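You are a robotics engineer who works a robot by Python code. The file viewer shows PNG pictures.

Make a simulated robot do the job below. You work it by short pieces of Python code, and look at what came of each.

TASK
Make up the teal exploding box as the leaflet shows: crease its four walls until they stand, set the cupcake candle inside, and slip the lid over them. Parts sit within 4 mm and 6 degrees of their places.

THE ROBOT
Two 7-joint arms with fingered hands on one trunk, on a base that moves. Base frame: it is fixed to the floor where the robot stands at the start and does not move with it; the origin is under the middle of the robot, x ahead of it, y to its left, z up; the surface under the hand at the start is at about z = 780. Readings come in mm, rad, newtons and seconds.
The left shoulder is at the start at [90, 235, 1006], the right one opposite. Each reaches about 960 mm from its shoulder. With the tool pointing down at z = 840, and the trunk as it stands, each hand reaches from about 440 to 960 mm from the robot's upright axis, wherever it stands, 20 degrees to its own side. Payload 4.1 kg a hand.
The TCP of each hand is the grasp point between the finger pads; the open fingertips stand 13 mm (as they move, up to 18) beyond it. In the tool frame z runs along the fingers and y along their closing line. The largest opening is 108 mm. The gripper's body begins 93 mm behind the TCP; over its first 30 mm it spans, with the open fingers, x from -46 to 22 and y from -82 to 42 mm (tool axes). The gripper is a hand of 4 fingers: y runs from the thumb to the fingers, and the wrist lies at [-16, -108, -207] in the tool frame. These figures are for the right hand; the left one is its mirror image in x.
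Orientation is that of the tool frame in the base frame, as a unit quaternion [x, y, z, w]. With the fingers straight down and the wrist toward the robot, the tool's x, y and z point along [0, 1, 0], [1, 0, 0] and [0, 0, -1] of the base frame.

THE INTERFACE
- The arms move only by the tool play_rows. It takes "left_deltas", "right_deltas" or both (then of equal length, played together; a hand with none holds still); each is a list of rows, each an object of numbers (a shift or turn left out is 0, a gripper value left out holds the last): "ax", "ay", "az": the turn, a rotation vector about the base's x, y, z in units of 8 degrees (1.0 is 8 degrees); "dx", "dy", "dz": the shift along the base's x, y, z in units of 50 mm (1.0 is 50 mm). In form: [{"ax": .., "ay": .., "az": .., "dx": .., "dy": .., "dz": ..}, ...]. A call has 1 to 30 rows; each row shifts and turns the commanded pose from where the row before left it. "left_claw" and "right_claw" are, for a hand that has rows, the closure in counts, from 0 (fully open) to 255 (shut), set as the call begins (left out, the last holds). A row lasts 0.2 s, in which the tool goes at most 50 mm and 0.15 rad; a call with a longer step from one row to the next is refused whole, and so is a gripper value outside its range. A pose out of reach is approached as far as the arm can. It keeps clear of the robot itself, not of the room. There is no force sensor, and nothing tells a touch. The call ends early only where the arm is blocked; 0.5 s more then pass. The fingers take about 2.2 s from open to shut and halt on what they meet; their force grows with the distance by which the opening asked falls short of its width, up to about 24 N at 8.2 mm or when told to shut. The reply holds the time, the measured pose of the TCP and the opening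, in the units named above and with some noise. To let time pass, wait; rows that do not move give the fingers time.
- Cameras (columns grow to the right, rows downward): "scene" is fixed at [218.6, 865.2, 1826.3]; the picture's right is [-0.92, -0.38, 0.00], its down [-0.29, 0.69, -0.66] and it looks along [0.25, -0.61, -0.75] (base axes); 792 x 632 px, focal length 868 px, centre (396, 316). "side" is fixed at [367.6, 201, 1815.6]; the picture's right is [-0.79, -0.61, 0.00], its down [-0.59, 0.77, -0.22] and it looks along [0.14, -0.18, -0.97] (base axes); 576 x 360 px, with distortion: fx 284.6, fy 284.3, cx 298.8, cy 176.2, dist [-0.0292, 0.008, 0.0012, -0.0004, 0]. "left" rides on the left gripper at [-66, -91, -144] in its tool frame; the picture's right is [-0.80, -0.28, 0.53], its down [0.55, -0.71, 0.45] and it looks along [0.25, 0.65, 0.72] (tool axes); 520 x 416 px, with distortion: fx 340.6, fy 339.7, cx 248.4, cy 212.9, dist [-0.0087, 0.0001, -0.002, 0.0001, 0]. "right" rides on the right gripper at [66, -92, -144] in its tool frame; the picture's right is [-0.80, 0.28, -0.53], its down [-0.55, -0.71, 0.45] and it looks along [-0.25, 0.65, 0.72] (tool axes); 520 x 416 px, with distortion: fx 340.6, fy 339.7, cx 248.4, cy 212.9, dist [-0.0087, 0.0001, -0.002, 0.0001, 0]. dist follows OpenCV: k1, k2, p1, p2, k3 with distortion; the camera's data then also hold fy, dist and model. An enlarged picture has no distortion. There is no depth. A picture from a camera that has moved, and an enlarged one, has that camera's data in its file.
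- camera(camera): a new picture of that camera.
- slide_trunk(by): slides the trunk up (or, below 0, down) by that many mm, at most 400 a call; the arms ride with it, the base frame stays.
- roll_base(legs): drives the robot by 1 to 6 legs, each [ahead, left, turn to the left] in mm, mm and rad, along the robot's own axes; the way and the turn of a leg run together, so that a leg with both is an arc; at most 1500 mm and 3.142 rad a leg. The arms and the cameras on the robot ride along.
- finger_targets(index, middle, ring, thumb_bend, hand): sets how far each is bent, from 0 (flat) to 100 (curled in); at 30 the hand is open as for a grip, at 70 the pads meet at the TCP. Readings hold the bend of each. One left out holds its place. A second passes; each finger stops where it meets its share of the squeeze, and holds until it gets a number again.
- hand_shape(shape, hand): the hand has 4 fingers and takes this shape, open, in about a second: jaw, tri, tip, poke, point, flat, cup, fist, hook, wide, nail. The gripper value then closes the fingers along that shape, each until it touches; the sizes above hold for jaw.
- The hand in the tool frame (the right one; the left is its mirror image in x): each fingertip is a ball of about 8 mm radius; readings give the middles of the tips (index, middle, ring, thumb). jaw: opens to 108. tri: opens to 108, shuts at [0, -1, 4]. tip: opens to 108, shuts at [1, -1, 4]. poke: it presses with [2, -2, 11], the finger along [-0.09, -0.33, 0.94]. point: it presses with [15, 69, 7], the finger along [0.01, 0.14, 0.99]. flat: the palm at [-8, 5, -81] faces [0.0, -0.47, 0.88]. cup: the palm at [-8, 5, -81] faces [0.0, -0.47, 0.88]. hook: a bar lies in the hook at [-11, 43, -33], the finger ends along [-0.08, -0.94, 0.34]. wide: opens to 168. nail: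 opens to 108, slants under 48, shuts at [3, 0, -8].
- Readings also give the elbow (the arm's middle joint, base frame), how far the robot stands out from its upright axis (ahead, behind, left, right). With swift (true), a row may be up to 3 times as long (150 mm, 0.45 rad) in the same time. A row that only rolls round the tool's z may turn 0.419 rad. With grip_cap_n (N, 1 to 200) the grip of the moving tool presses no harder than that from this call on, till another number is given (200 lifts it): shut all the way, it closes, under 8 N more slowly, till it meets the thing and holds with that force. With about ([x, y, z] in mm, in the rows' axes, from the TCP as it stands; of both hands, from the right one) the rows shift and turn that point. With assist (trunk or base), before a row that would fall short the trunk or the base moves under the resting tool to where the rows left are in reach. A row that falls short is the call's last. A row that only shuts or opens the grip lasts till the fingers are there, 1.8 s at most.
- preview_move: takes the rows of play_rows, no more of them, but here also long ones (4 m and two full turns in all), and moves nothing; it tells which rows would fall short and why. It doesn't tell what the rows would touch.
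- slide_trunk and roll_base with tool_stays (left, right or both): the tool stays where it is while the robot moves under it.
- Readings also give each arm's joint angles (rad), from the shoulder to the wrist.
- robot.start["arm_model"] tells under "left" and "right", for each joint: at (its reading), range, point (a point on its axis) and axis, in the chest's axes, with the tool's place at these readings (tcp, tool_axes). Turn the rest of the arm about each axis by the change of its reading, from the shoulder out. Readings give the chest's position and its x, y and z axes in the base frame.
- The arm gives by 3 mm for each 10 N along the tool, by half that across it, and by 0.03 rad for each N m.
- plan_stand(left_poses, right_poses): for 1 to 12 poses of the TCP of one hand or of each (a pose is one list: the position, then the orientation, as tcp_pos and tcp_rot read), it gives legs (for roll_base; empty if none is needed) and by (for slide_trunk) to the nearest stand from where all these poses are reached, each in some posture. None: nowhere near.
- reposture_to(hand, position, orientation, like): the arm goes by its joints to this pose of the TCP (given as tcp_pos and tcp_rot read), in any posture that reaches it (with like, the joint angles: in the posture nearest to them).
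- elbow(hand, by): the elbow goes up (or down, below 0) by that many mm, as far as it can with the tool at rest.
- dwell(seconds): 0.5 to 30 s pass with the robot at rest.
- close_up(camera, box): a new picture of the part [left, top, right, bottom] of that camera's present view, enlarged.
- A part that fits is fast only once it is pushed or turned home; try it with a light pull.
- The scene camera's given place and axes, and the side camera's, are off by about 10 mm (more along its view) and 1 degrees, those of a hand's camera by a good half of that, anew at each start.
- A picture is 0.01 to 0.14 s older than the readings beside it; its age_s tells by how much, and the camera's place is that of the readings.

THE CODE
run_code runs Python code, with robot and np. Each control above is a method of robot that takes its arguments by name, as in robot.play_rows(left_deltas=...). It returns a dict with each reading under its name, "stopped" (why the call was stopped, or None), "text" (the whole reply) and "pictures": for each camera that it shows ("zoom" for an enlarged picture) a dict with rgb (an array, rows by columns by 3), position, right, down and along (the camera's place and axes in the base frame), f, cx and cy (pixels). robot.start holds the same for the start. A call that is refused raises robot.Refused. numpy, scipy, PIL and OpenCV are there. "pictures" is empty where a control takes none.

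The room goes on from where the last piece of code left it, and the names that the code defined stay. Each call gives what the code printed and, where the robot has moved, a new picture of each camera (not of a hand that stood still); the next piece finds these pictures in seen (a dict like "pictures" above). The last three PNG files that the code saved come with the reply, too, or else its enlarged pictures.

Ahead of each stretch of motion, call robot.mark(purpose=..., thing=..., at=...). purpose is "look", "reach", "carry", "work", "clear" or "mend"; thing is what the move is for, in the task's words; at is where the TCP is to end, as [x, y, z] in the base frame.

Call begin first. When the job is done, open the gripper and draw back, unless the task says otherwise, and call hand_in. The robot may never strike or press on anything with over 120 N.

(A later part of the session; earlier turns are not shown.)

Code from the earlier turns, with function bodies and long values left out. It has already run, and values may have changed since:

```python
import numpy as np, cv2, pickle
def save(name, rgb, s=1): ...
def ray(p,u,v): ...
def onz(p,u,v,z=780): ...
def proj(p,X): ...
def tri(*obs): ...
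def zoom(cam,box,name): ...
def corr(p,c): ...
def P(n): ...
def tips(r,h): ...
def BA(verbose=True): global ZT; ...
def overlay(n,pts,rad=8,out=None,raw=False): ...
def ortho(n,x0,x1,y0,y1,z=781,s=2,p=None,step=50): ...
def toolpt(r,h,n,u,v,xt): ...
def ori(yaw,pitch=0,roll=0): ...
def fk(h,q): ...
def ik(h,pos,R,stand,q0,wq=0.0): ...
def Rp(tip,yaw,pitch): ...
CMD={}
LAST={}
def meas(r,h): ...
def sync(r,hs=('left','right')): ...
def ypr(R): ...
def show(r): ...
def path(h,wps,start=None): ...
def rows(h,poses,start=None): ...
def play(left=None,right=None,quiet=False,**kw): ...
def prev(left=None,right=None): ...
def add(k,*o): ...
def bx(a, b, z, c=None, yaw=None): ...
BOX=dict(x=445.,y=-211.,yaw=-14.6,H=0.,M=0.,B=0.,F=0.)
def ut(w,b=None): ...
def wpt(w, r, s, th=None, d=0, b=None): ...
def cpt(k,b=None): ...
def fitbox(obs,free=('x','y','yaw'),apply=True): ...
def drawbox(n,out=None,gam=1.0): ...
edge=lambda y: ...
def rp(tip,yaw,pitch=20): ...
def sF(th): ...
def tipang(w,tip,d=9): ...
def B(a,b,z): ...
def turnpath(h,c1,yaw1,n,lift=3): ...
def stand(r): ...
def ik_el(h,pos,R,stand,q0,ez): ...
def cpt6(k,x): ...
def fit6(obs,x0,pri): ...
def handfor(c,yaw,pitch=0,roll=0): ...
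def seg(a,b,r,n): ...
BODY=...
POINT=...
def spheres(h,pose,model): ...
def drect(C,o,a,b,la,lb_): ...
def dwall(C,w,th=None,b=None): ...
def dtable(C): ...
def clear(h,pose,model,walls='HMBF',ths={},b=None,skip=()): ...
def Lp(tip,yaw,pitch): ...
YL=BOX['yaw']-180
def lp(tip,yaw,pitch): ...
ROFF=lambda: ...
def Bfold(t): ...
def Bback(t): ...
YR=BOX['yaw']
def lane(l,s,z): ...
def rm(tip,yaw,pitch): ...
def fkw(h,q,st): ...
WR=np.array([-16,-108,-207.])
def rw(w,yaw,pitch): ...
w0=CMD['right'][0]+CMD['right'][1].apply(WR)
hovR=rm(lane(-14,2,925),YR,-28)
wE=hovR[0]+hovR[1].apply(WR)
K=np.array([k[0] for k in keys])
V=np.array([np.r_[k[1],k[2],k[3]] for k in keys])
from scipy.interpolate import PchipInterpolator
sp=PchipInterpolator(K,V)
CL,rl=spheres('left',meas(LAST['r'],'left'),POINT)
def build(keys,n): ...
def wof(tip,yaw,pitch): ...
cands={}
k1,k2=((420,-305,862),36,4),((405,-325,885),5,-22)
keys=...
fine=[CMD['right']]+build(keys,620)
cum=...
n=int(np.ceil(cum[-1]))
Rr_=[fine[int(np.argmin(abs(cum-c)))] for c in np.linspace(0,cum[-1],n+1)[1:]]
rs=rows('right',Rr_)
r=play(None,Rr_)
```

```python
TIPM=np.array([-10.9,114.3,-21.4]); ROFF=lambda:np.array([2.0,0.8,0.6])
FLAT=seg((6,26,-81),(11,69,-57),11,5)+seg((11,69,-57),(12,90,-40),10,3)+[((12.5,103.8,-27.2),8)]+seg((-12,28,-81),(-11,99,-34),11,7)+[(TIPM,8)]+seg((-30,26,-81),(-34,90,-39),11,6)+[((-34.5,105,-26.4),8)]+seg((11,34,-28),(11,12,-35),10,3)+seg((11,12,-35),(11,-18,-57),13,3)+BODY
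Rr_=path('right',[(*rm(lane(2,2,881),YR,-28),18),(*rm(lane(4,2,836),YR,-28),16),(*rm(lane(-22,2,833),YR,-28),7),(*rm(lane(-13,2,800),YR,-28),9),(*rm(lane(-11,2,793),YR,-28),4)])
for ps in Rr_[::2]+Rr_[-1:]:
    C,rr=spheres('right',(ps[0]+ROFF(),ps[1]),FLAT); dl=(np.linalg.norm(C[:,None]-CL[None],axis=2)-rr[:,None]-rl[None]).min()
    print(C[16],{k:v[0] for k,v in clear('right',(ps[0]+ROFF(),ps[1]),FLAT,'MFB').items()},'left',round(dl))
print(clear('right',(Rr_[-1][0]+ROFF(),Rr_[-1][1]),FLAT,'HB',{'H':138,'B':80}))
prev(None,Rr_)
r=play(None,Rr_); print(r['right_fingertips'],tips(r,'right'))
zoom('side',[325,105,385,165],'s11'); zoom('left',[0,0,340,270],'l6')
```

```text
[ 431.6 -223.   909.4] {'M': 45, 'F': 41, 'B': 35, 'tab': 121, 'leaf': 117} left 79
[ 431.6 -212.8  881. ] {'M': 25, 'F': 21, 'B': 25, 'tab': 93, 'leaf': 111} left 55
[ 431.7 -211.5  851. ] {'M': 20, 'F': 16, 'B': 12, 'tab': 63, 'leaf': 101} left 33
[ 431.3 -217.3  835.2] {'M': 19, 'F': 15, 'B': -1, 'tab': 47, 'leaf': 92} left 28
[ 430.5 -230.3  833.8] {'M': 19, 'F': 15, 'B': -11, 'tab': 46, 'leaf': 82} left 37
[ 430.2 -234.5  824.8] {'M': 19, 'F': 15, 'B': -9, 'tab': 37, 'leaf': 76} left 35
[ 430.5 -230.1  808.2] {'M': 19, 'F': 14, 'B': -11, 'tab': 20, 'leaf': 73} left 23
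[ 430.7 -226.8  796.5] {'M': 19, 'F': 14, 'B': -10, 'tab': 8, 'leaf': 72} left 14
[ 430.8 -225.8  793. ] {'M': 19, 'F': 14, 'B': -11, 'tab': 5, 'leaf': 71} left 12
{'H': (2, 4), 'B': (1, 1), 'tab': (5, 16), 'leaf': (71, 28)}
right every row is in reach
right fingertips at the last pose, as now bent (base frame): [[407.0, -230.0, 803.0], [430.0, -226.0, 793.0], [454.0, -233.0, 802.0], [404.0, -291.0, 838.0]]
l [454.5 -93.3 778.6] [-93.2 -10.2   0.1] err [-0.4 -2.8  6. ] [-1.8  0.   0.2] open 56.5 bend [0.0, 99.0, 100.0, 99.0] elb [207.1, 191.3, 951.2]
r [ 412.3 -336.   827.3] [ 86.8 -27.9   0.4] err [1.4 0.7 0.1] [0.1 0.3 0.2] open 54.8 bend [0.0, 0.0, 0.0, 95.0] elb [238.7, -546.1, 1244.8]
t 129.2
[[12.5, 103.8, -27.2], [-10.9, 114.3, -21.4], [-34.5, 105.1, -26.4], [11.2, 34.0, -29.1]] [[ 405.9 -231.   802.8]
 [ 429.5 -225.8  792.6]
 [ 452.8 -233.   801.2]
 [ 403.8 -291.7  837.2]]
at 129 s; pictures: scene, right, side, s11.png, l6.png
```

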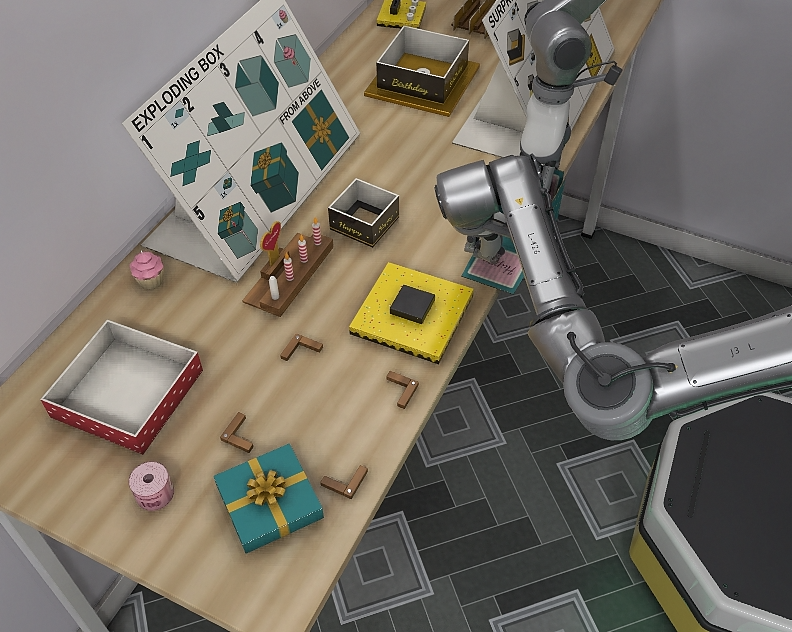

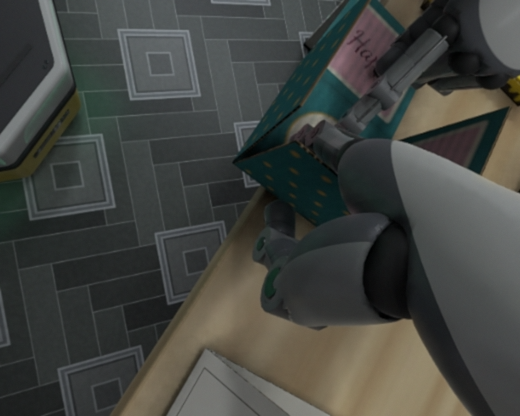

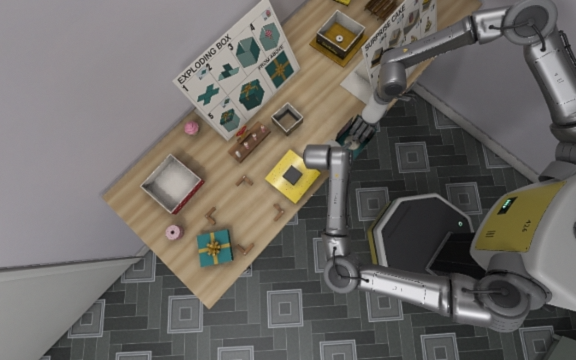

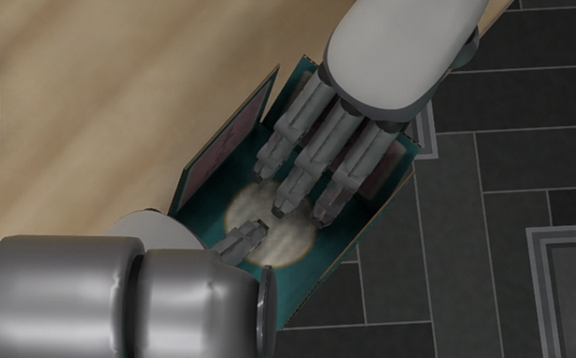

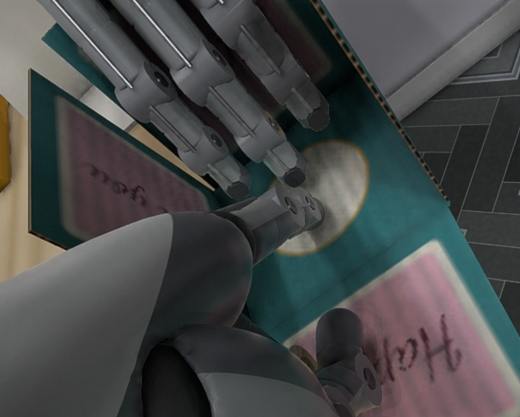

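```python
Rr_=path('right',[(*rm(lane(-14,3,791),YR,-28),2.5),(*rm(lane(-14,3,782),YR,-28),3)])
robot.mark(purpose='work',thing='base of the teal exploding box, held down',at=Rr_[-1][0].tolist())
r=play(None,Rr_); print(r['right_fingertips'],tips(r,'right'))
TIPL=np.array([-12.7,104.2,-26.8]); LOFF=np.array([-0.8,-2.5,2.0])
def Hfold(t):
    return lp(wpt('H',np.interp(t,[0,50],[80,76]),np.interp(t,[12,45,110],[33.5,18,-8]),t,9),np.interp(t,[25,110],[-42,-59]),np.interp(t,[0,90],[18,14]))
CR,rr=spheres('right',meas(r,'right'),FLAT)
for t in [-8,0,12,25,40,55,70,85,100,115,128,138]:
    ps=Hfold(t); ps=(ps[0]+LOFF,ps[1]); C,rl=spheres('left',ps,POINT)
    print(t,{k:v[0] for k,v in clear('left',ps,POINT,'MFH',{'H':max(t,0)}).items()},round((np.linalg.norm(C[:,None]-CR[None],axis=2)-rl[:,None]-rr[None]).min()))
h2=wpt('H',80,33.5,0); h2[2]=759; print(h2,edge(h2[1])-h2[0],cpt('H1'))
tl0=tips(r,'left')[0]
L=path('left',[(*lp(tl0+[0,2,10],YL,-12),6),(*lp(lane(45,2,835),YL,-10),18),(*lp(lane(95,-12,850),-78,0),20,6),(*lp((385,-85,835),-52,12),20,6),(*lp((358,-62,795),-42,18),20,6),(*lp((362,-62,762),-42,18),17)])
for ps in L[::2]: print({k:v[0] for k,v in clear('left',(ps[0]+LOFF,ps[1]),POINT,'MFH').items()})
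prev(L+[lp(h2,-42,18)]+[Hfold(t) for t in range(0,141,14)])
```

```text
l [454.1 -93.8 778.7] [-93.2 -10.2   0.2] err [-0.8 -3.3  6.1] [-1.8 -0.1  0.2] open 55.8 bend [0.0, 99.0, 100.0, 99.0] elb [207.9, 190.6, 947.7]
r [ 413.4 -340.   819.4] [ 86.7 -26.7   0.2] err [ 1.7 -0.3  3.2] [1.3 0.1 0.3] open 54.5 bend [0.0, 0.0, 0.0, 96.0] elb [240.0, -553.5, 1234.6]
t 130.7
[[12.5, 103.8, -27.2], [-10.8, 115.1, -20.9], [-34.5, 105.1, -26.4], [11.2, 34.0, -29.1]] [[ 407.  -234.5  797.1]
 [ 430.6 -228.6  786.3]
 [ 453.9 -236.4  795.6]
 [ 404.8 -296.   830.1]]
-8 {'M': 75, 'F': 108, 'H': 1, 'tab': 8, 'leaf': 284} 133
0 {'M': 75, 'F': 108, 'H': -8, 'tab': 8, 'leaf': 285} 133
12 {'M': 74, 'F': 108, 'H': -7, 'tab': 10, 'leaf': 284} 132
25 {'M': 72, 'F': 101, 'H': -5, 'tab': 20, 'leaf': 280} 127
40 {'M': 66, 'F': 90, 'H': -1, 'tab': 36, 'leaf': 270} 120
55 {'M': 57, 'F': 77, 'H': 0, 'tab': 50, 'leaf': 256} 110
70 {'M': 49, 'F': 62, 'H': 0, 'tab': 53, 'leaf': 240} 97
85 {'M': 41, 'F': 49, 'H': 0, 'tab': 56, 'leaf': 221} 83
100 {'M': 35, 'F': 39, 'H': 0, 'tab': 54, 'leaf': 200} 66
115 {'M': 29, 'F': 35, 'H': 0, 'tab': 49, 'leaf': 180} 47
128 {'M': 19, 'F': 35, 'H': 0, 'tab': 42, 'leaf': 164} 30
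138 {'M': 13, 'F': 35, 'H': 0, 'tab': 34, 'leaf': 153} 17
[404.3 -82.9 759. ] 16.076535802926855 [394.2 -67.7 781. ]
{'M': 45, 'F': 15, 'H': 8, 'tab': -4, 'leaf': 168}
{'M': 45, 'F': 16, 'H': 18, 'tab': 6, 'leaf': 169}
{'M': 44, 'F': 29, 'H': 30, 'tab': 23, 'leaf': 178}
{'M': 44, 'F': 39, 'H': 45, 'tab': 47, 'leaf': 199}
{'M': 42, 'F': 52, 'H': 53, 'tab': 54, 'leaf': 223}
{'M': 54, 'F': 72, 'H': 60, 'tab': 62, 'leaf': 251}
{'M': 55, 'F': 89, 'H': 53, 'tab': 57, 'leaf': 263}
{'M': 64, 'F': 110, 'H': 48, 'tab': 56, 'leaf': 279}
{'M': 77, 'F': 131, 'H': 38, 'tab': 54, 'leaf': 294}
{'M': 89, 'F': 147, 'H': 29, 'tab': 54, 'leaf': 305}
{'M': 95, 'F': 154, 'H': 26, 'tab': 54, 'leaf': 311}
left every row is in reach
left fingertips at the last pose, as now bent (base frame): [[437.0, -217.0, 838.0], [397.0, -105.0, 840.0], [409.0, -93.0, 847.0], [403.0, -157.0, 821.0]]
at 131 s; pictures: scene, right, side
```

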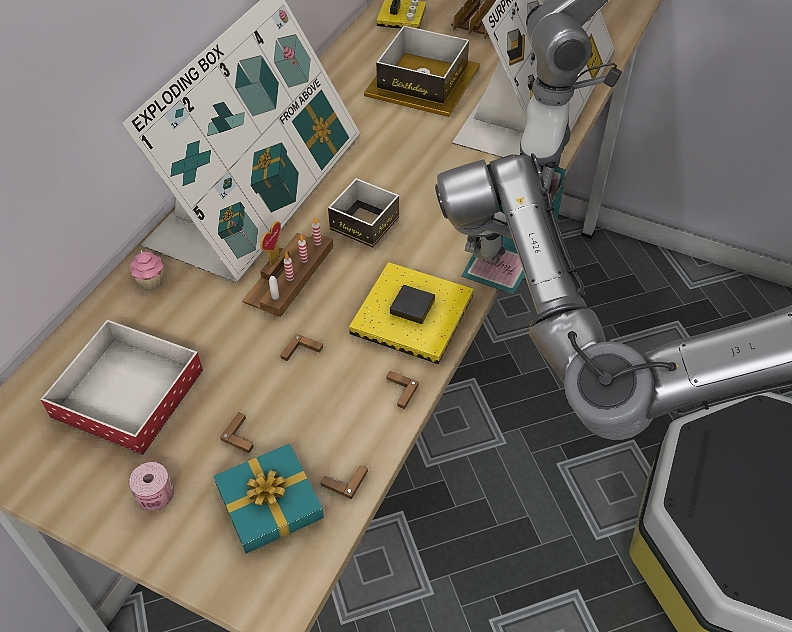

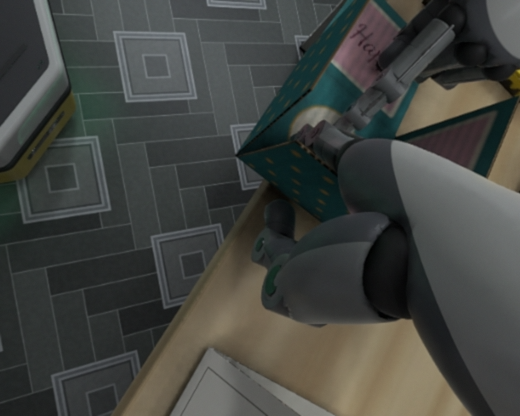

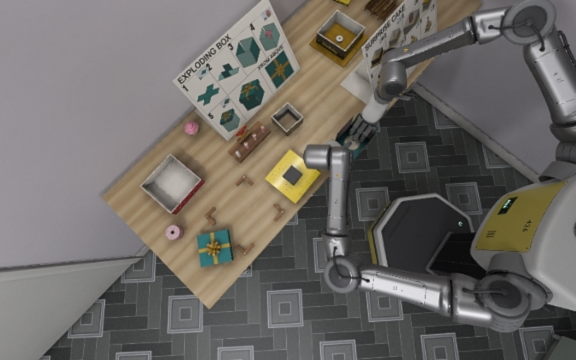

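```python
p0,Q0=CMD['right']; Rr_=[(p0+[0,0,-1.5],Q0),(p0+[0,0,-3],Q0)]
robot.mark(purpose='reach',thing='last wall of the teal exploding box',at=L[-1][0].tolist())
r=play(L,Rr_); print(tips(r,'left')[0],r['left_fingertips'][0],tips(r,'right')[1],r['left_joint angles'])
zoom('side',[315,110,385,175],'s11'); zoom('scene',[440,160,600,310],'c7'); zoom('left',[100,0,400,240],'l6')
```

```text
l [301.3   9.3 702.6] [-42.   18.1  -0.1] err [-2.5 -1.4  0.3] [-0.1  0.  -0.1] open 55.1 bend [0.0, 99.0, 100.0, 99.0] elb [-105.9, 302.6, 815.1]
r [ 413.9 -338.6  814.8] [ 86.8 -26.9   0.4] err [2.2 1.1 1.6] [1.2 0.3 0.2] open 54.5 bend [0.0, 0.0, 0.0, 97.0] elb [244.4, -549.5, 1233.6]
t 136.3
[361.7 -59.9 761.3] [-11.0, 104.9, -27.5] [ 436.8 -217.4  786.3] [-0.028, 0.822, -0.417, 2.299, 0.686, -0.82, 0.065]
at 136 s; pictures: scene, right, left, side, s11.png, c7.png, l6.png
```

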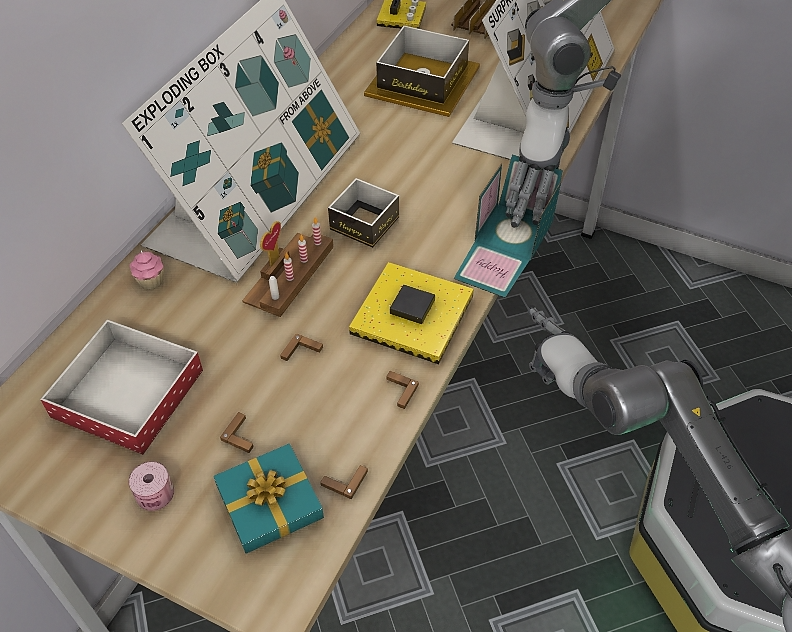

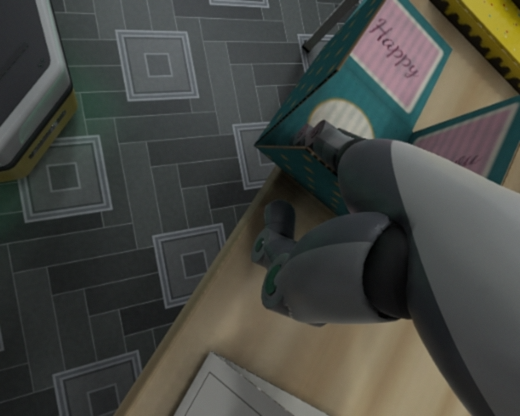

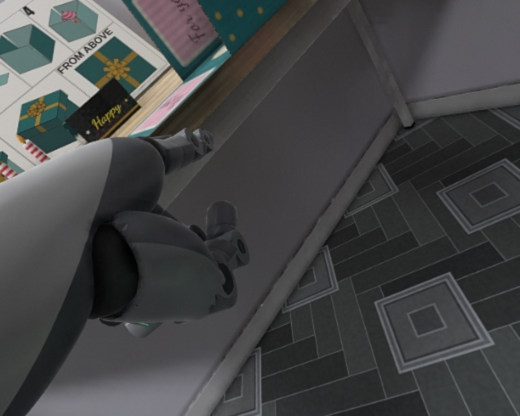

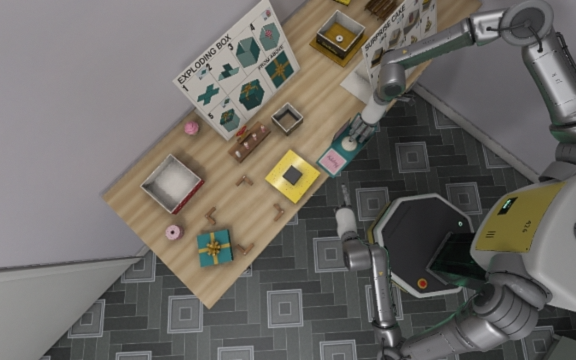

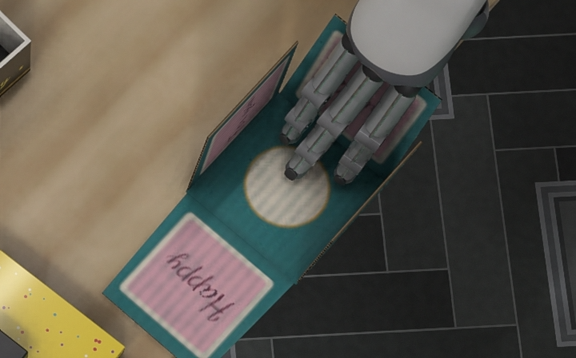

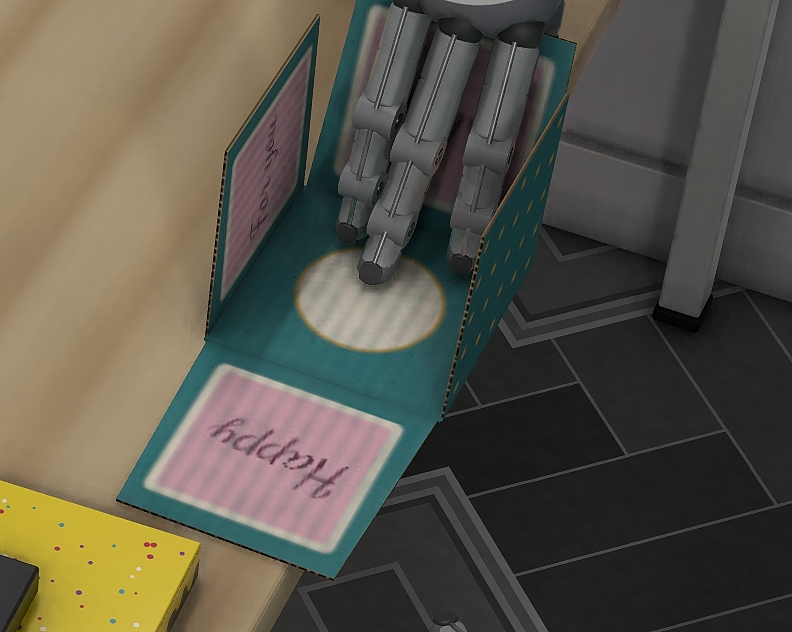

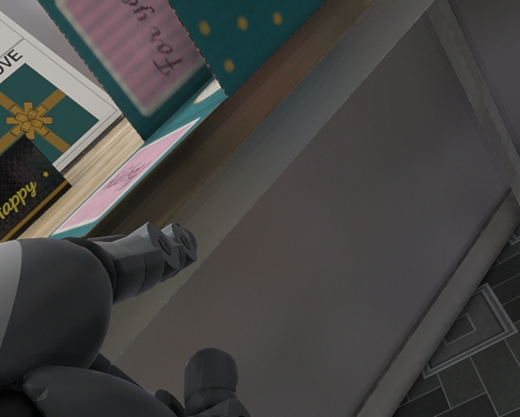

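```python
print(LAST['r']['right_fingertips'],tips(LAST['r'],'right'))
BOX.update(y=-203,B=72)
fitbox([('H2','c7',117,499),('H1','c7',333,577),('cHF','c7',207,339),('cMH','c7',442,419),('F1','c7',226,152),('F2','c7',318,15),('M2','c7',483,238),('M1','c7',568,95),('B2','c7',577,43),('B1','s11',337,14),('B2','s11',441,100),('F2','s11',297,41),('F1','s11',207,138),('M1','s11',421,143),('H2','s11',103,292)],('x','y','yaw','B','F','M'))
print('centre inside edge',BOX['x']-edge(BOX['y']),cpt('H1'),cpt('H2'))
uH,tH=ut('H'); uF,tF=ut('F')
for q in tips(LAST['r'],'right'): v=q-lane(0,0,781); print(v@uH,v@uF,v[2])
for s in (33.5,37): q=wpt('H',80,s,0); print(s,edge(q[1])-q[0])
```

```text
[[12.5, 103.8, -27.2], [-15.9, 122.0, -30.0], [-34.5, 105.1, -26.4], [11.2, 34.0, -29.1]] [[ 407.5 -233.1  792.2]
 [ 436.8 -217.4  786.3]
 [ 454.4 -235.1  790.6]
 [ 405.4 -294.5  825.5]]
{'x': 435.3, 'y': -202.7, 'yaw': 84.6, 'H': 0, 'M': 88.4, 'B': 71.6, 'F': 90.1}
[('H2', 'c7', [0.8, 0.1]), ('H1', 'c7', [0.7, 1.0]), ('cHF', 'c7', [0.4, -0.5]), ('cMH', 'c7', [-0.2, 1.1]), ('F1', 'c7', [1.6, -0.1]), ('F2', 'c7', [1.8, 0.0]), ('M2', 'c7', [0.5, -0.2]), ('M1', 'c7', [0.6, -0.0]), ('B2', 'c7', [1.3, 0.6]), ('B1', 's11', [-0.9, -0.8]), ('B2', 's11', [-0.3, -0.3]), ('F2', 's11', [-0.9, 0.1]), ('F1', 's11', [-1.2, -1.5]), ('M1', 's11', [-2.5, -0.2]), ('H2', 's11', [-3.5, -1.0])]
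centre inside edge 24.485794245087845 [404.6 -54.7 781. ] [493.2 -63.1 781. ]
-32.91037461567908 -24.790919745310223 11.249102544092352
-14.411338389597812 2.931282526733847 5.341043650174242
-30.441639344514677 22.141604262745204 9.644877998022935
-94.22893441986494 -21.093804658736417 44.47116695281193
33.5 7.177773741101021
37 10.688567478716266
at 136 s; pictures: none, as the robot has not moved
```

```python
p0,Q0=CMD['right']; Rr_=[(p0+[-2.5,0,-0.8],Q0),(p0+[-5,0,-1.5],Q0),(p0+[-6.5,0,-1.5],Q0)]
LOFF=np.array([-2.0,-1.6,0.8])
L=path('left',[(*lp((378,-56,760),-42,18),8)])
robot.mark(purpose='work',thing='teal exploding box, slid to the edge',at=Rr_[-1][0].tolist())
r=play(L,Rr_); print(r['right_fingertips'],tips(r,'right'),tips(r,'left')[0])
zoom('scene',[440,160,600,310],'c7')
```

```text
l [318.7  14.4 702. ] [-42.2  18.3  -0.1] err [-2.3 -1.4  0.5] [-0.3 -0.2 -0.2] open 55.1 bend [0.0, 99.0, 100.0, 99.0] elb [-95.4, 305.7, 820.4]
r [ 407.3 -334.2  815.7] [ 86.8 -26.    0.1] err [2.1 5.5 4. ] [ 2.  -0.   0.4] open 54.5 bend [0.0, 0.0, 0.0, 95.0] elb [237.5, -552.7, 1233.3]
t 137.5
[[12.5, 103.8, -27.2], [-12.3, 117.5, -23.7], [-34.5, 105.1, -26.4], [11.2, 34.0, -29.1]] [[ 400.7 -228.5  794.6]
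 [ 426.  -219.1  785.4]
 [ 447.6 -230.3  793.3]
 [ 398.5 -290.3  827. ]] [378.7 -54.8 761.1]
at 138 s; pictures: scene, right, left, side, c7.png
```

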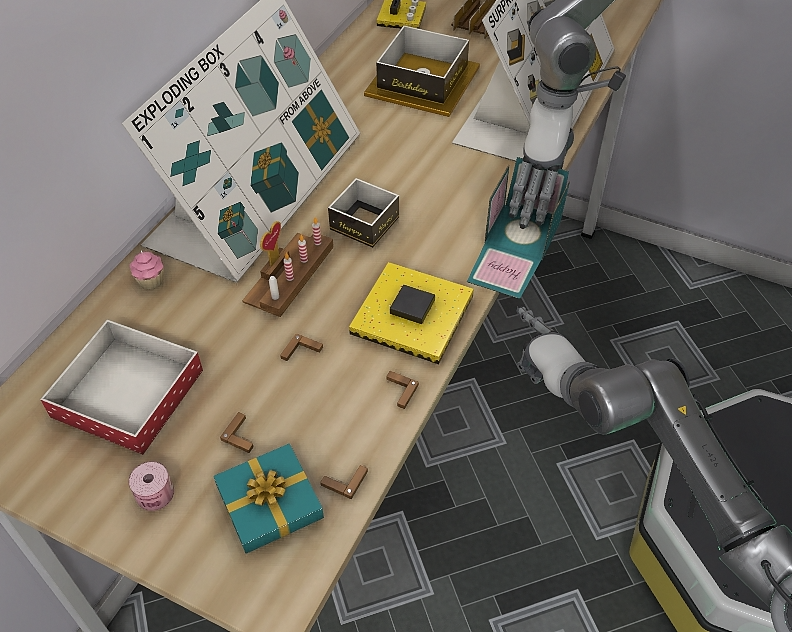

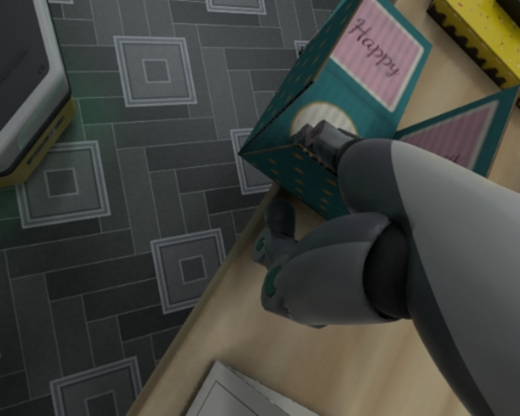

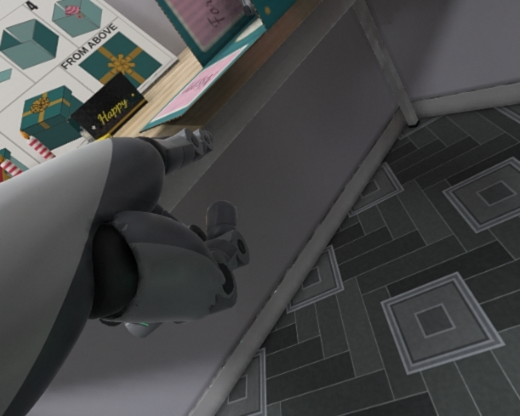

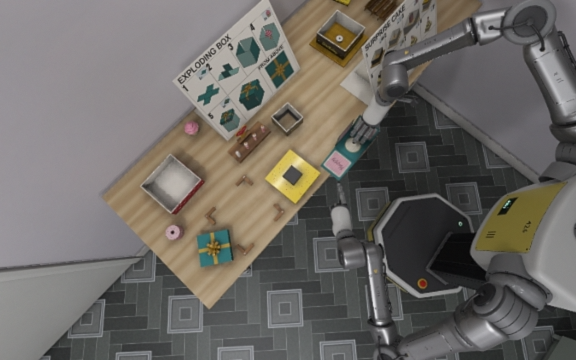

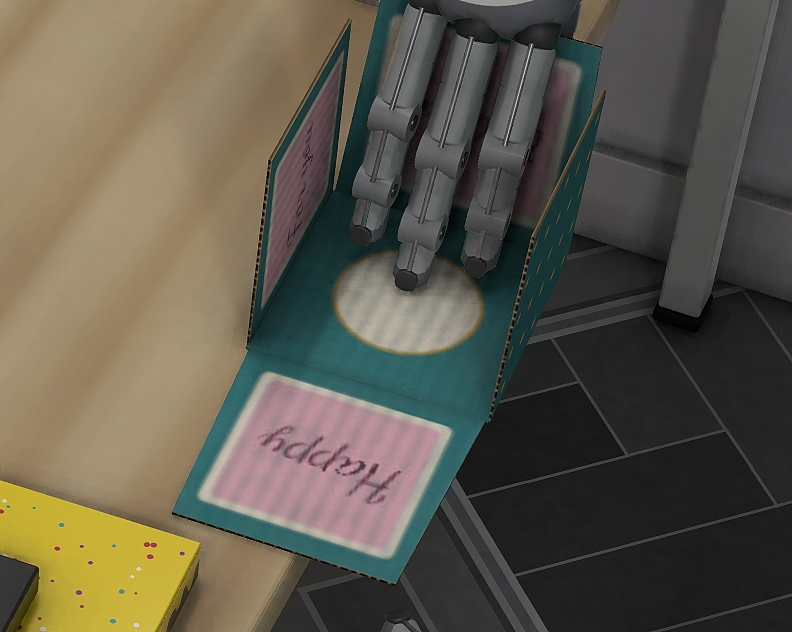

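```python
BOX.update(x=423,y=-205,yaw=88)
fitbox([('H2','c7',173,513),('H1','c7',397,581),('cHF','c7',249,347),('cMH','c7',489,420),('F1','c7',269,161),('F2','c7',349,20),('M2','c7',533,238),('M1','c7',604,91),('B2','c7',602,46)],('x','y','yaw','B','F','M'))
print('centre inside edge',BOX['x']-edge(BOX['y']),cpt('H1'),cpt('H2'))
uH,tH=ut('H'); uF,tF=ut('F')
for q in tips(LAST['r'],'right'): v=q-lane(0,0,781); print(v@uH,v@uF,v[2])
for s in (10,15,20,25): q=wpt('H',80,s,0); print(s,q,edge(q[1])-q[0])
```

```text
{'x': 421.8, 'y': -207.0, 'yaw': 87.9, 'H': 0, 'M': 88.1, 'B': 76.4, 'F': 89.8}
[('H2', 'c7', [0.4, 0.0]), ('H1', 'c7', [-0.1, 1.3]), ('cHF', 'c7', [-0.5, -0.1]), ('cMH', 'c7', [-0.4, 0.5]), ('F1', 'c7', [0.4, -0.4]), ('F2', 'c7', [-0.2, -0.4]), ('M2', 'c7', [0.2, -0.4]), ('M1', 'c7', [-0.0, -0.2]), ('B2', 'c7', [0.2, 0.1])]
centre inside edge 11.31874036511067 [382.5 -60.9 781. ] [471.4 -64.1 781. ]
-22.242795355373744 -20.323764866667617 13.63094625524593
-11.960415587117325 4.671587461546396 4.439372489573316
-22.35831582211877 26.68123243937998 12.271945416312178
-84.15047274654394 -20.204306364411273 45.95377425183415
10 [416.4 -76.7 781. ] 4.427757816148471
15 [411.4 -76.5 781. ] 9.438898265616729
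20 [406.4 -76.3 781. ] 14.450038715084986
25 [401.4 -76.1 781. ] 19.461179164553243
at 138 s; pictures: none, as the robot has not moved
```

```python
def Hfold(t):
    return lp(wpt('H',np.interp(t,[0,50],[79,75]),np.interp(t,[12,45,110],[22,12,-8]),t,9),np.interp(t,[25,110],[-42,-57]),np.interp(t,[0,90],[18,14]))
h2=wpt('H',79,22,0); h2[2]=757
L=path('left',[(*lp(h2,-42,18),11)])+[Hfold(t) for t in [-5,1,7,14,21,28,35,42,49]]
prev(L+[Hfold(t) for t in range(57,141,8)])
robot.mark(purpose='work',thing='last wall of the teal exploding box',at=Hfold(135)[0].tolist())
r=play(L); print(tipang('H',tips(r,'left')[0]),r['left_fingertips'][0],r['right_fingertips'][1],tips(r,'right')[1])
zoom('scene',[440,150,600,300],'c7'); zoom('side',[315,110,385,175],'s11')
```

```text
left every row is in reach
left fingertips at the last pose, as now bent (base frame): [[430.0, -205.0, 838.0], [386.0, -95.0, 843.0], [398.0, -83.0, 850.0], [394.0, -147.0, 823.0]]
l [359.  -24.4 778.1] [-46.1  16.   -0.3] err [-2.7 -1.3  1.3] [-0.3  0.1  0.1] open 55.1 bend [0.0, 99.0, 100.0, 99.0] elb [1.7, 300.9, 837.8]
r [ 406.6 -334.5  816.6] [ 86.9 -25.5  -0.2] err [1.4 5.2 4.9] [ 2.4 -0.4  0.6] open 54.5 bend [0.0, 0.0, 0.0, 95.0] elb [238.9, -558.6, 1234.3]
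t 140.6
(np.float64(49.01267995941164), np.float64(77.37304400688444), np.float64(9.820936247462434)) [-11.0, 104.9, -27.5] [-13.7, 115.1, -21.6] [ 426.3 -222.2  786.5]
at 141 s; pictures: scene, left, side, c7.png, s11.png
```

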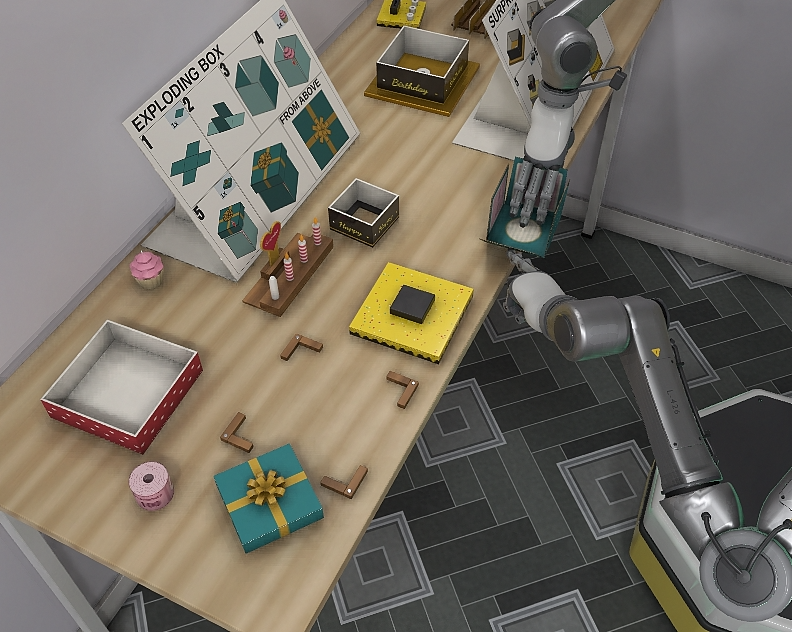

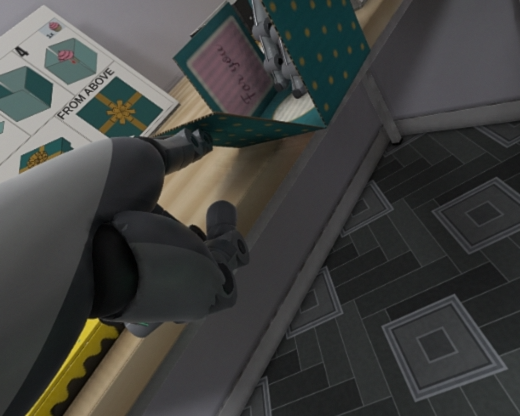

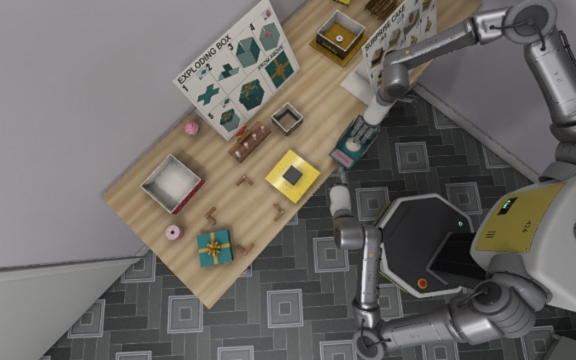

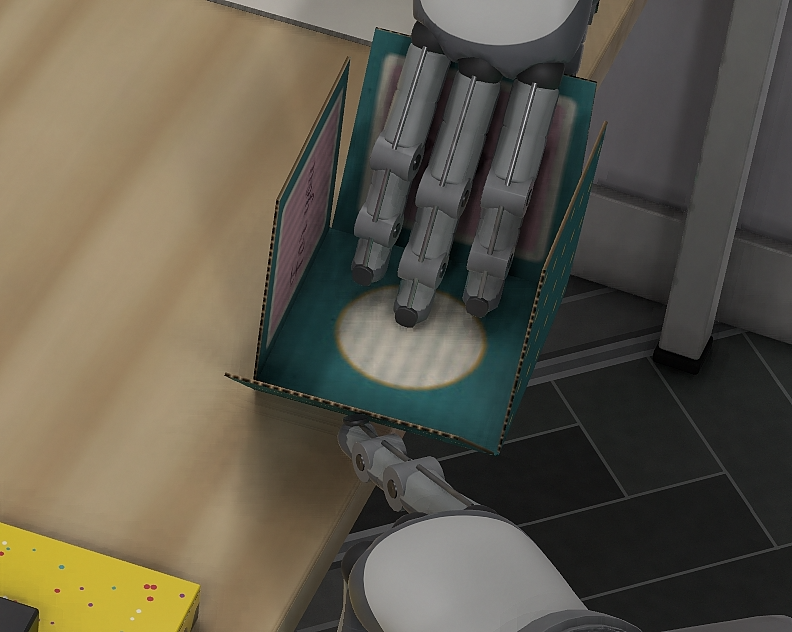

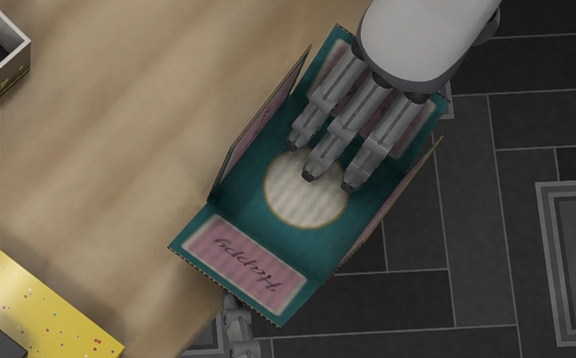

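```python
BOX['H']=50
fitbox([('H2','c7',225,375),('H1','c7',470,444),('cMH','c7',500,454),('F1','c7',276,199),('F2','c7',348,58),('M2','c7',543,270),('M1','c7',606,121),('B2','c7',596,83),('B1','c7',376,28),('cFB','c7',332,228),('H2','s11',167,247),('H1','s11',281,326),('B1','s11',338,24),('F2','s11',311,43),('M1','s11',443,135)],('x','y','yaw','B','F','M','H'))
uH,tH=ut('H'); uF,tF=ut('F')
for t in (130,135,140): print(t,clear('right',meas(LAST['r'],'right'),FLAT,'H',{'H':t}))
L=[Hfold(t) for t in [57,65,73,81,88,95,102,109,116,122,126]]
r=play(L); print(tipang('H',tips(r,'left')[0]),r['left_fingertips'][0],r['right_fingertips'][1],tips(r,'right')[1])
zoom('scene',[460,150,600,280],'c7'); zoom('side',[320,110,385,170],'s11'); zoom('right',[220,0,520,240],'r6')
```

```text
{'x': 421.7, 'y': -211.7, 'yaw': 90.0, 'H': 46.4, 'M': 88.0, 'B': 79.6, 'F': 89.9}
[('H2', 'c7', [0.7, -0.0]), ('H1', 'c7', [-4.2, -1.8]), ('cMH', 'c7', [-1.1, -0.2]), ('F1', 'c7', [0.4, -0.2]), ('F2', 'c7', [-0.3, -0.9]), ('M2', 'c7', [0.2, -0.4]), ('M1', 'c7', [-0.3, -0.0]), ('B2', 'c7', [0.5, -0.1]), ('B1', 'c7', [0.7, -0.1]), ('cFB', 'c7', [-0.3, -0.6]), ('H2', 's11', [0.9, 0.5]), ('H1', 's11', [-0.2, 1.9]), ('B1', 's11', [-0.5, 0.2]), ('F2', 's11', [-0.2, 0.6]), ('M1', 's11', [-0.0, 0.3])]
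130 {'H': (17, 4), 'tab': (-1, 16), 'leaf': (71, 28)}
135 {'H': (9, 4), 'tab': (-1, 16), 'leaf': (71, 28)}
140 {'H': (2, 4), 'tab': (-1, 16), 'leaf': (71, 28)}
l [ 388.7 -110.4  794.8] [-56.9  13.9   0.1] err [-2.1  0.2 -0.2] [ 0.1 -0.   0.2] open 55.1 bend [0.0, 99.0, 100.0, 99.0] elb [87.5, 251.2, 850.1]
r [ 406.1 -335.9  817.5] [ 86.5 -25.8  -0.2] err [0.9 3.8 5.8] [ 2.2 -0.3  0.3] open 54.5 bend [0.0, 0.0, 0.0, 97.0] elb [238.5, -559.7, 1233.4]
t 144.1
(np.float64(122.92652317167568), np.float64(73.43287921420806), np.float64(-12.131677655891835)) [-7.9, 104.6, -28.4] [-12.7, 116.6, -21.9] [ 425.6 -222.3  786.5]
at 145 s; pictures: scene, left, side, c7.png, s11.png, r6.png
```

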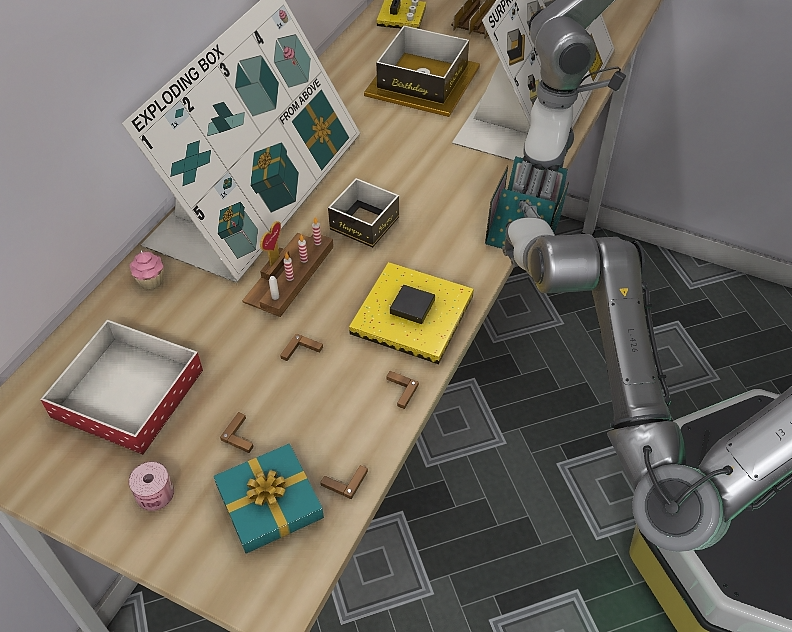

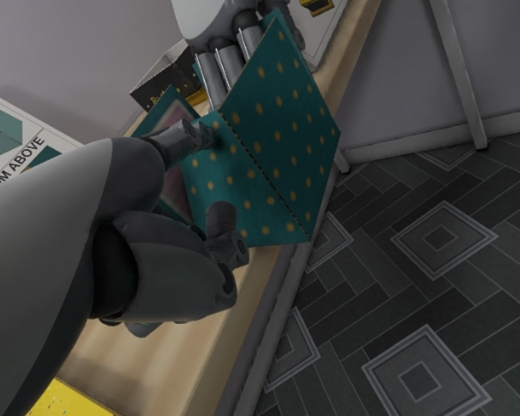

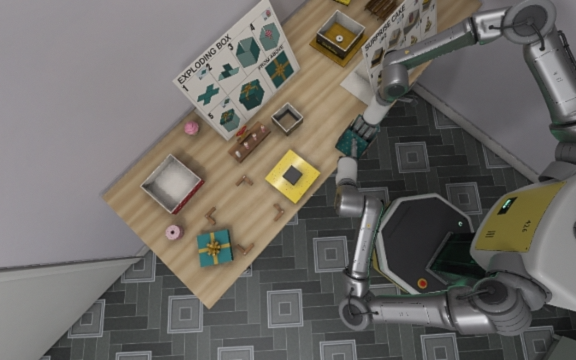

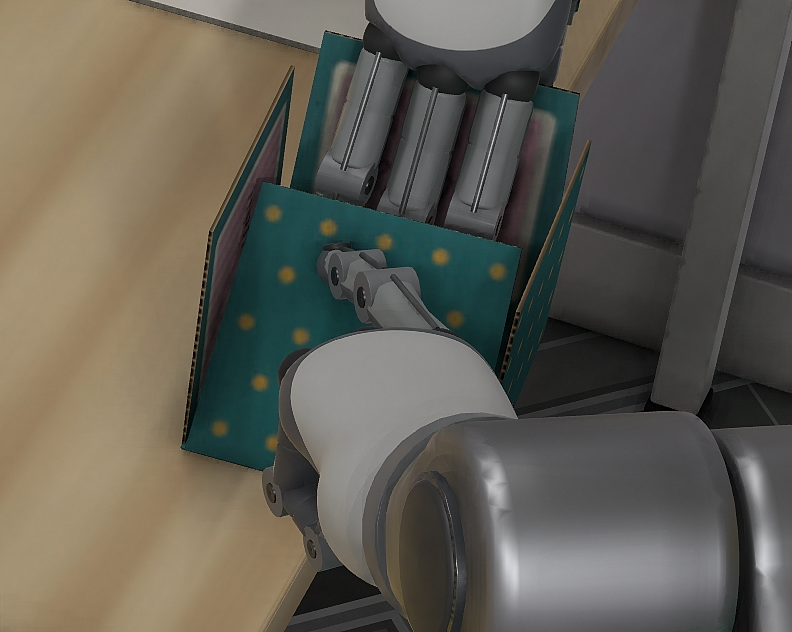

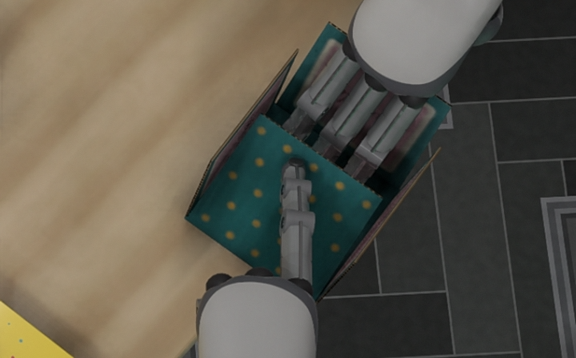

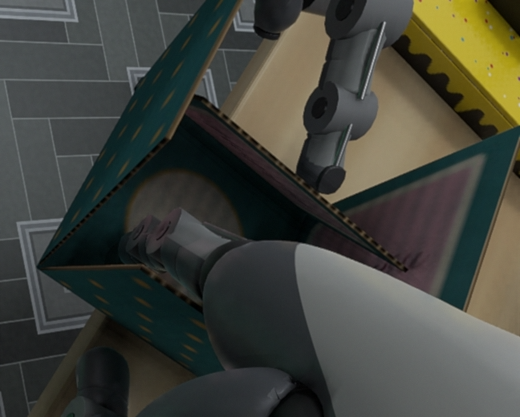

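```python
BOX['H']=122
fitbox([('H2','c7',262,182),('H1','c7',520,248),('cHF','c7',182,448),('F1','c7',210,232),('F2','c7',292,66),('M2','c7',517,313),('M1','c7',590,140),('B2','c7',579,93),('B1','c7',324,31),('H2','s11',260,114),('H1','s11',384,198),('B1','s11',330,21),('F2','s11',298,49),('M1','s11',440,148),('H2','r6',408,269),('H1','r6',198,97),('cBM','r6',38,266)],('x','y','yaw','B','F','M','H'))
print(tipang('H',tips(LAST['r'],'left')[0]))
for t in (120,125,130,135): b=dict(BOX,H=t); print(t,proj(P('r6'),cpt('H2',b)),proj(P('r6'),cpt('H1',b)))
```

```text
{'x': 422.4, 'y': -210.3, 'yaw': 90.1, 'H': 128.1, 'M': 87.4, 'B': 76.7, 'F': 90.6}
[('H2', 'c7', [1.6, -0.1]), ('H1', 'c7', [1.0, 0.1]), ('cHF', 'c7', [-0.3, -0.5]), ('F1', 'c7', [0.2, 0.1]), ('F2', 'c7', [-0.1, 0.5]), ('M2', 'c7', [0.1, 0.1]), ('M1', 'c7', [-0.6, 0.8]), ('B2', 'c7', [0.3, -0.7]), ('B1', 'c7', [1.0, -1.0]), ('H2', 's11', [1.7, -1.5]), ('H1', 's11', [-0.2, -1.1]), ('B1', 's11', [-1.1, 0.8]), ('F2', 's11', [-0.5, 0.4]), ('M1', 's11', [-0.0, 0.3]), ('H2', 'r6', [0.0, -0.6]), ('H1', 'r6', [3.0, 0.1]), ('cBM', 'r6', [0.5, 0.3])]
(np.float64(123.82483805804289), np.float64(74.05344526500721), np.float64(-11.450139400704344))
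120 [[439.3 234. ]] [[237.7  55. ]]
125 [[420.2 255. ]] [[218.8  81.5]]
130 [[400.3 275. ]] [[199.6 107.2]]
135 [[380.  293.5]] [[180.7 131.7]]
at 145 s; pictures: none, as the robot has not moved
```

```python
p0,Q0=CMD['left']; dv=wpt('H',74,-11,129.8,9)-wpt('H',74,-11,123.8,9)
r=play([(p0+dv*0.4,Q0),(p0+dv*0.8,Q0),(p0+dv,Q0),(p0+dv,Q0)]); print(tipang('H',tips(r,'left')[0]),r['left_fingertips'][0],r['right_fingertips'][1])
zoom('scene',[460,150,600,280],'c7'); zoom('right',[220,0,520,240],'r6')
```

```text
l [ 388.7 -119.7  791.5] [-56.9  13.8   0.1] err [-2.1 -2.3  0.4] [0.2 0.  0.1] open 53.6 bend [1.0, 99.0, 100.0, 99.0] elb [88.4, 250.5, 846.3]
r [ 406.9 -337.   814.5] [ 86.4 -26.3  -0.1] err [1.7 2.7 2.8] [ 1.7 -0.2  0.1] open 54.5 bend [0.0, 0.0, 0.0, 96.0] elb [238.3, -556.2, 1235.0]
t 147.2
(np.float64(134.92754458452657), np.float64(73.93036028044001), np.float64(-5.890970875337675)) [-14.0, 102.8, -24.4] [-10.2, 119.1, -27.9]
at 147 s; pictures: scene, left, side, c7.png, r6.png
```

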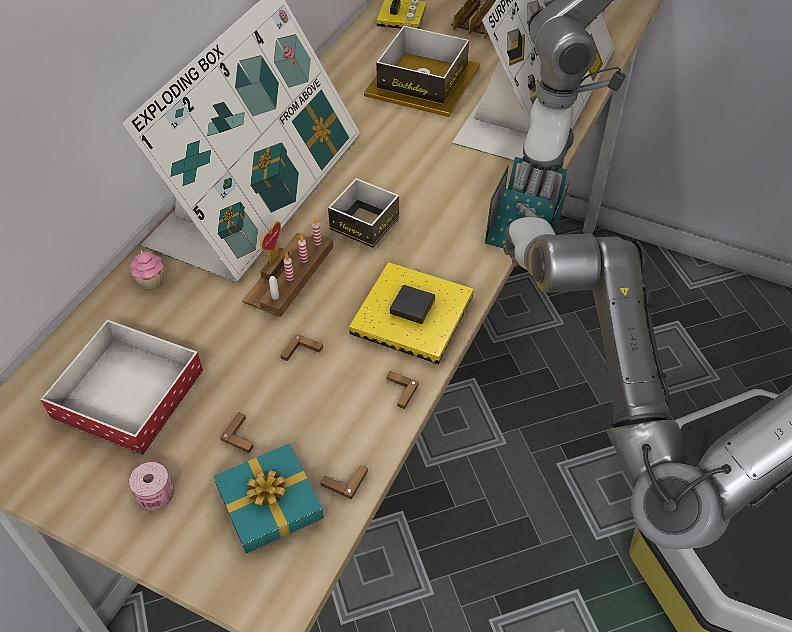

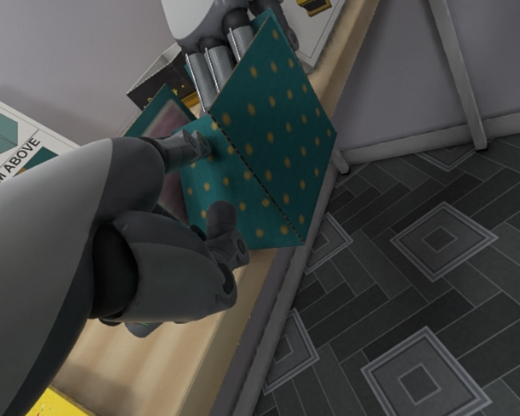

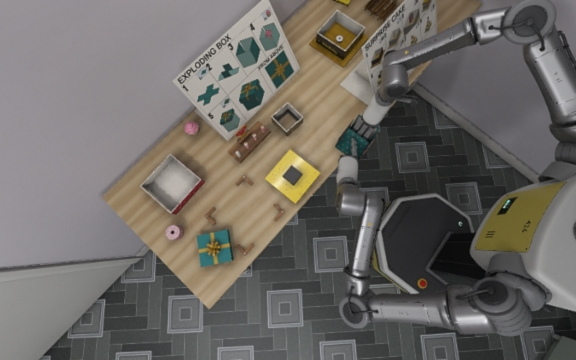

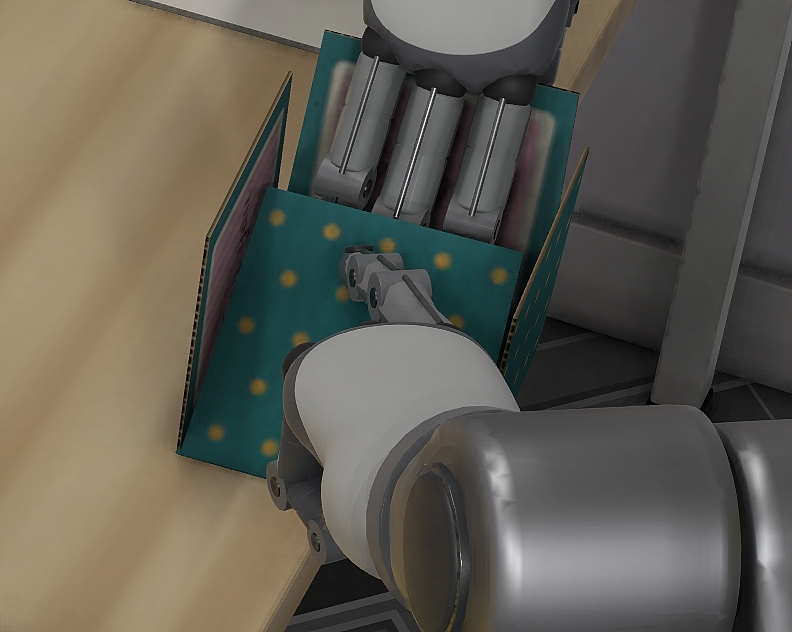

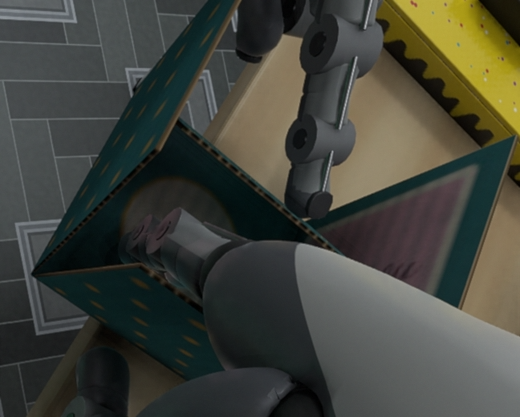

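```python
BOX['H']=137
fitbox([('H2','c7',266,186),('H1','c7',524,252),('cHF','c7',177,453),('F1','c7',207,238),('F2','c7',290,72),('M2','c7',513,320),('M1','c7',587,146),('B2','c7',579,92),('B1','c7',324,30),('H1','r6',180,121),('cBM','r6',32,273)],('x','y','yaw','B','F','M','H'))
L=[lp(wpt('H',74,-8,t,9),-57,14) for t in [130,122,114,105,96,88,80,72]]
robot.mark(purpose='clear',thing='last wall of the teal exploding box',at=L[-1][0].tolist())
r=play(L); print(tipang('H',tips(r,'left')[0]),r['right_fingertips'][1],tips(r,'right')[1])
zoom('scene',[460,150,600,280],'c7'); zoom('side',[320,110,385,170],'s11')
```

```text
{'x': 422.3, 'y': -207.9, 'yaw': 90.2, 'H': 132.4, 'M': 87.6, 'B': 75.5, 'F': 90.6}
[('H2', 'c7', [0.7, 0.3]), ('H1', 'c7', [-0.1, 0.2]), ('cHF', 'c7', [0.8, -0.5]), ('F1', 'c7', [0.5, -0.3]), ('F2', 'c7', [-0.4, -0.1]), ('M2', 'c7', [0.8, -0.8]), ('M1', 'c7', [-0.5, 0.0]), ('B2', 'c7', [-0.1, 0.2]), ('B1', 'c7', [0.6, 0.1]), ('H1', 'r6', [3.1, 0.8]), ('cBM', 'r6', [2.5, -1.3])]
l [389.2 -39.8 794.7] [-56.9  13.8   0.1] err [-1.9 -1.2 -1.9] [0.2 0.  0.1] open 54.6 bend [0.0, 99.0, 100.0, 99.0] elb [56.9, 296.9, 875.6]
r [ 407.7 -336.3  815.3] [ 86.4 -26.1  -0.1] err [2.5 3.4 3.6] [ 1.9 -0.2  0.1] open 54.5 bend [0.0, 0.0, 0.0, 95.0] elb [238.3, -556.2, 1235.0]
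t 149.5
(np.float64(71.46013602184311), np.float64(70.19323778906154), np.float64(-8.134693779740589)) [-11.7, 119.0, -25.1] [ 426.6 -219.3  785.5]
at 150 s; pictures: scene, left, side, c7.png, s11.png
```

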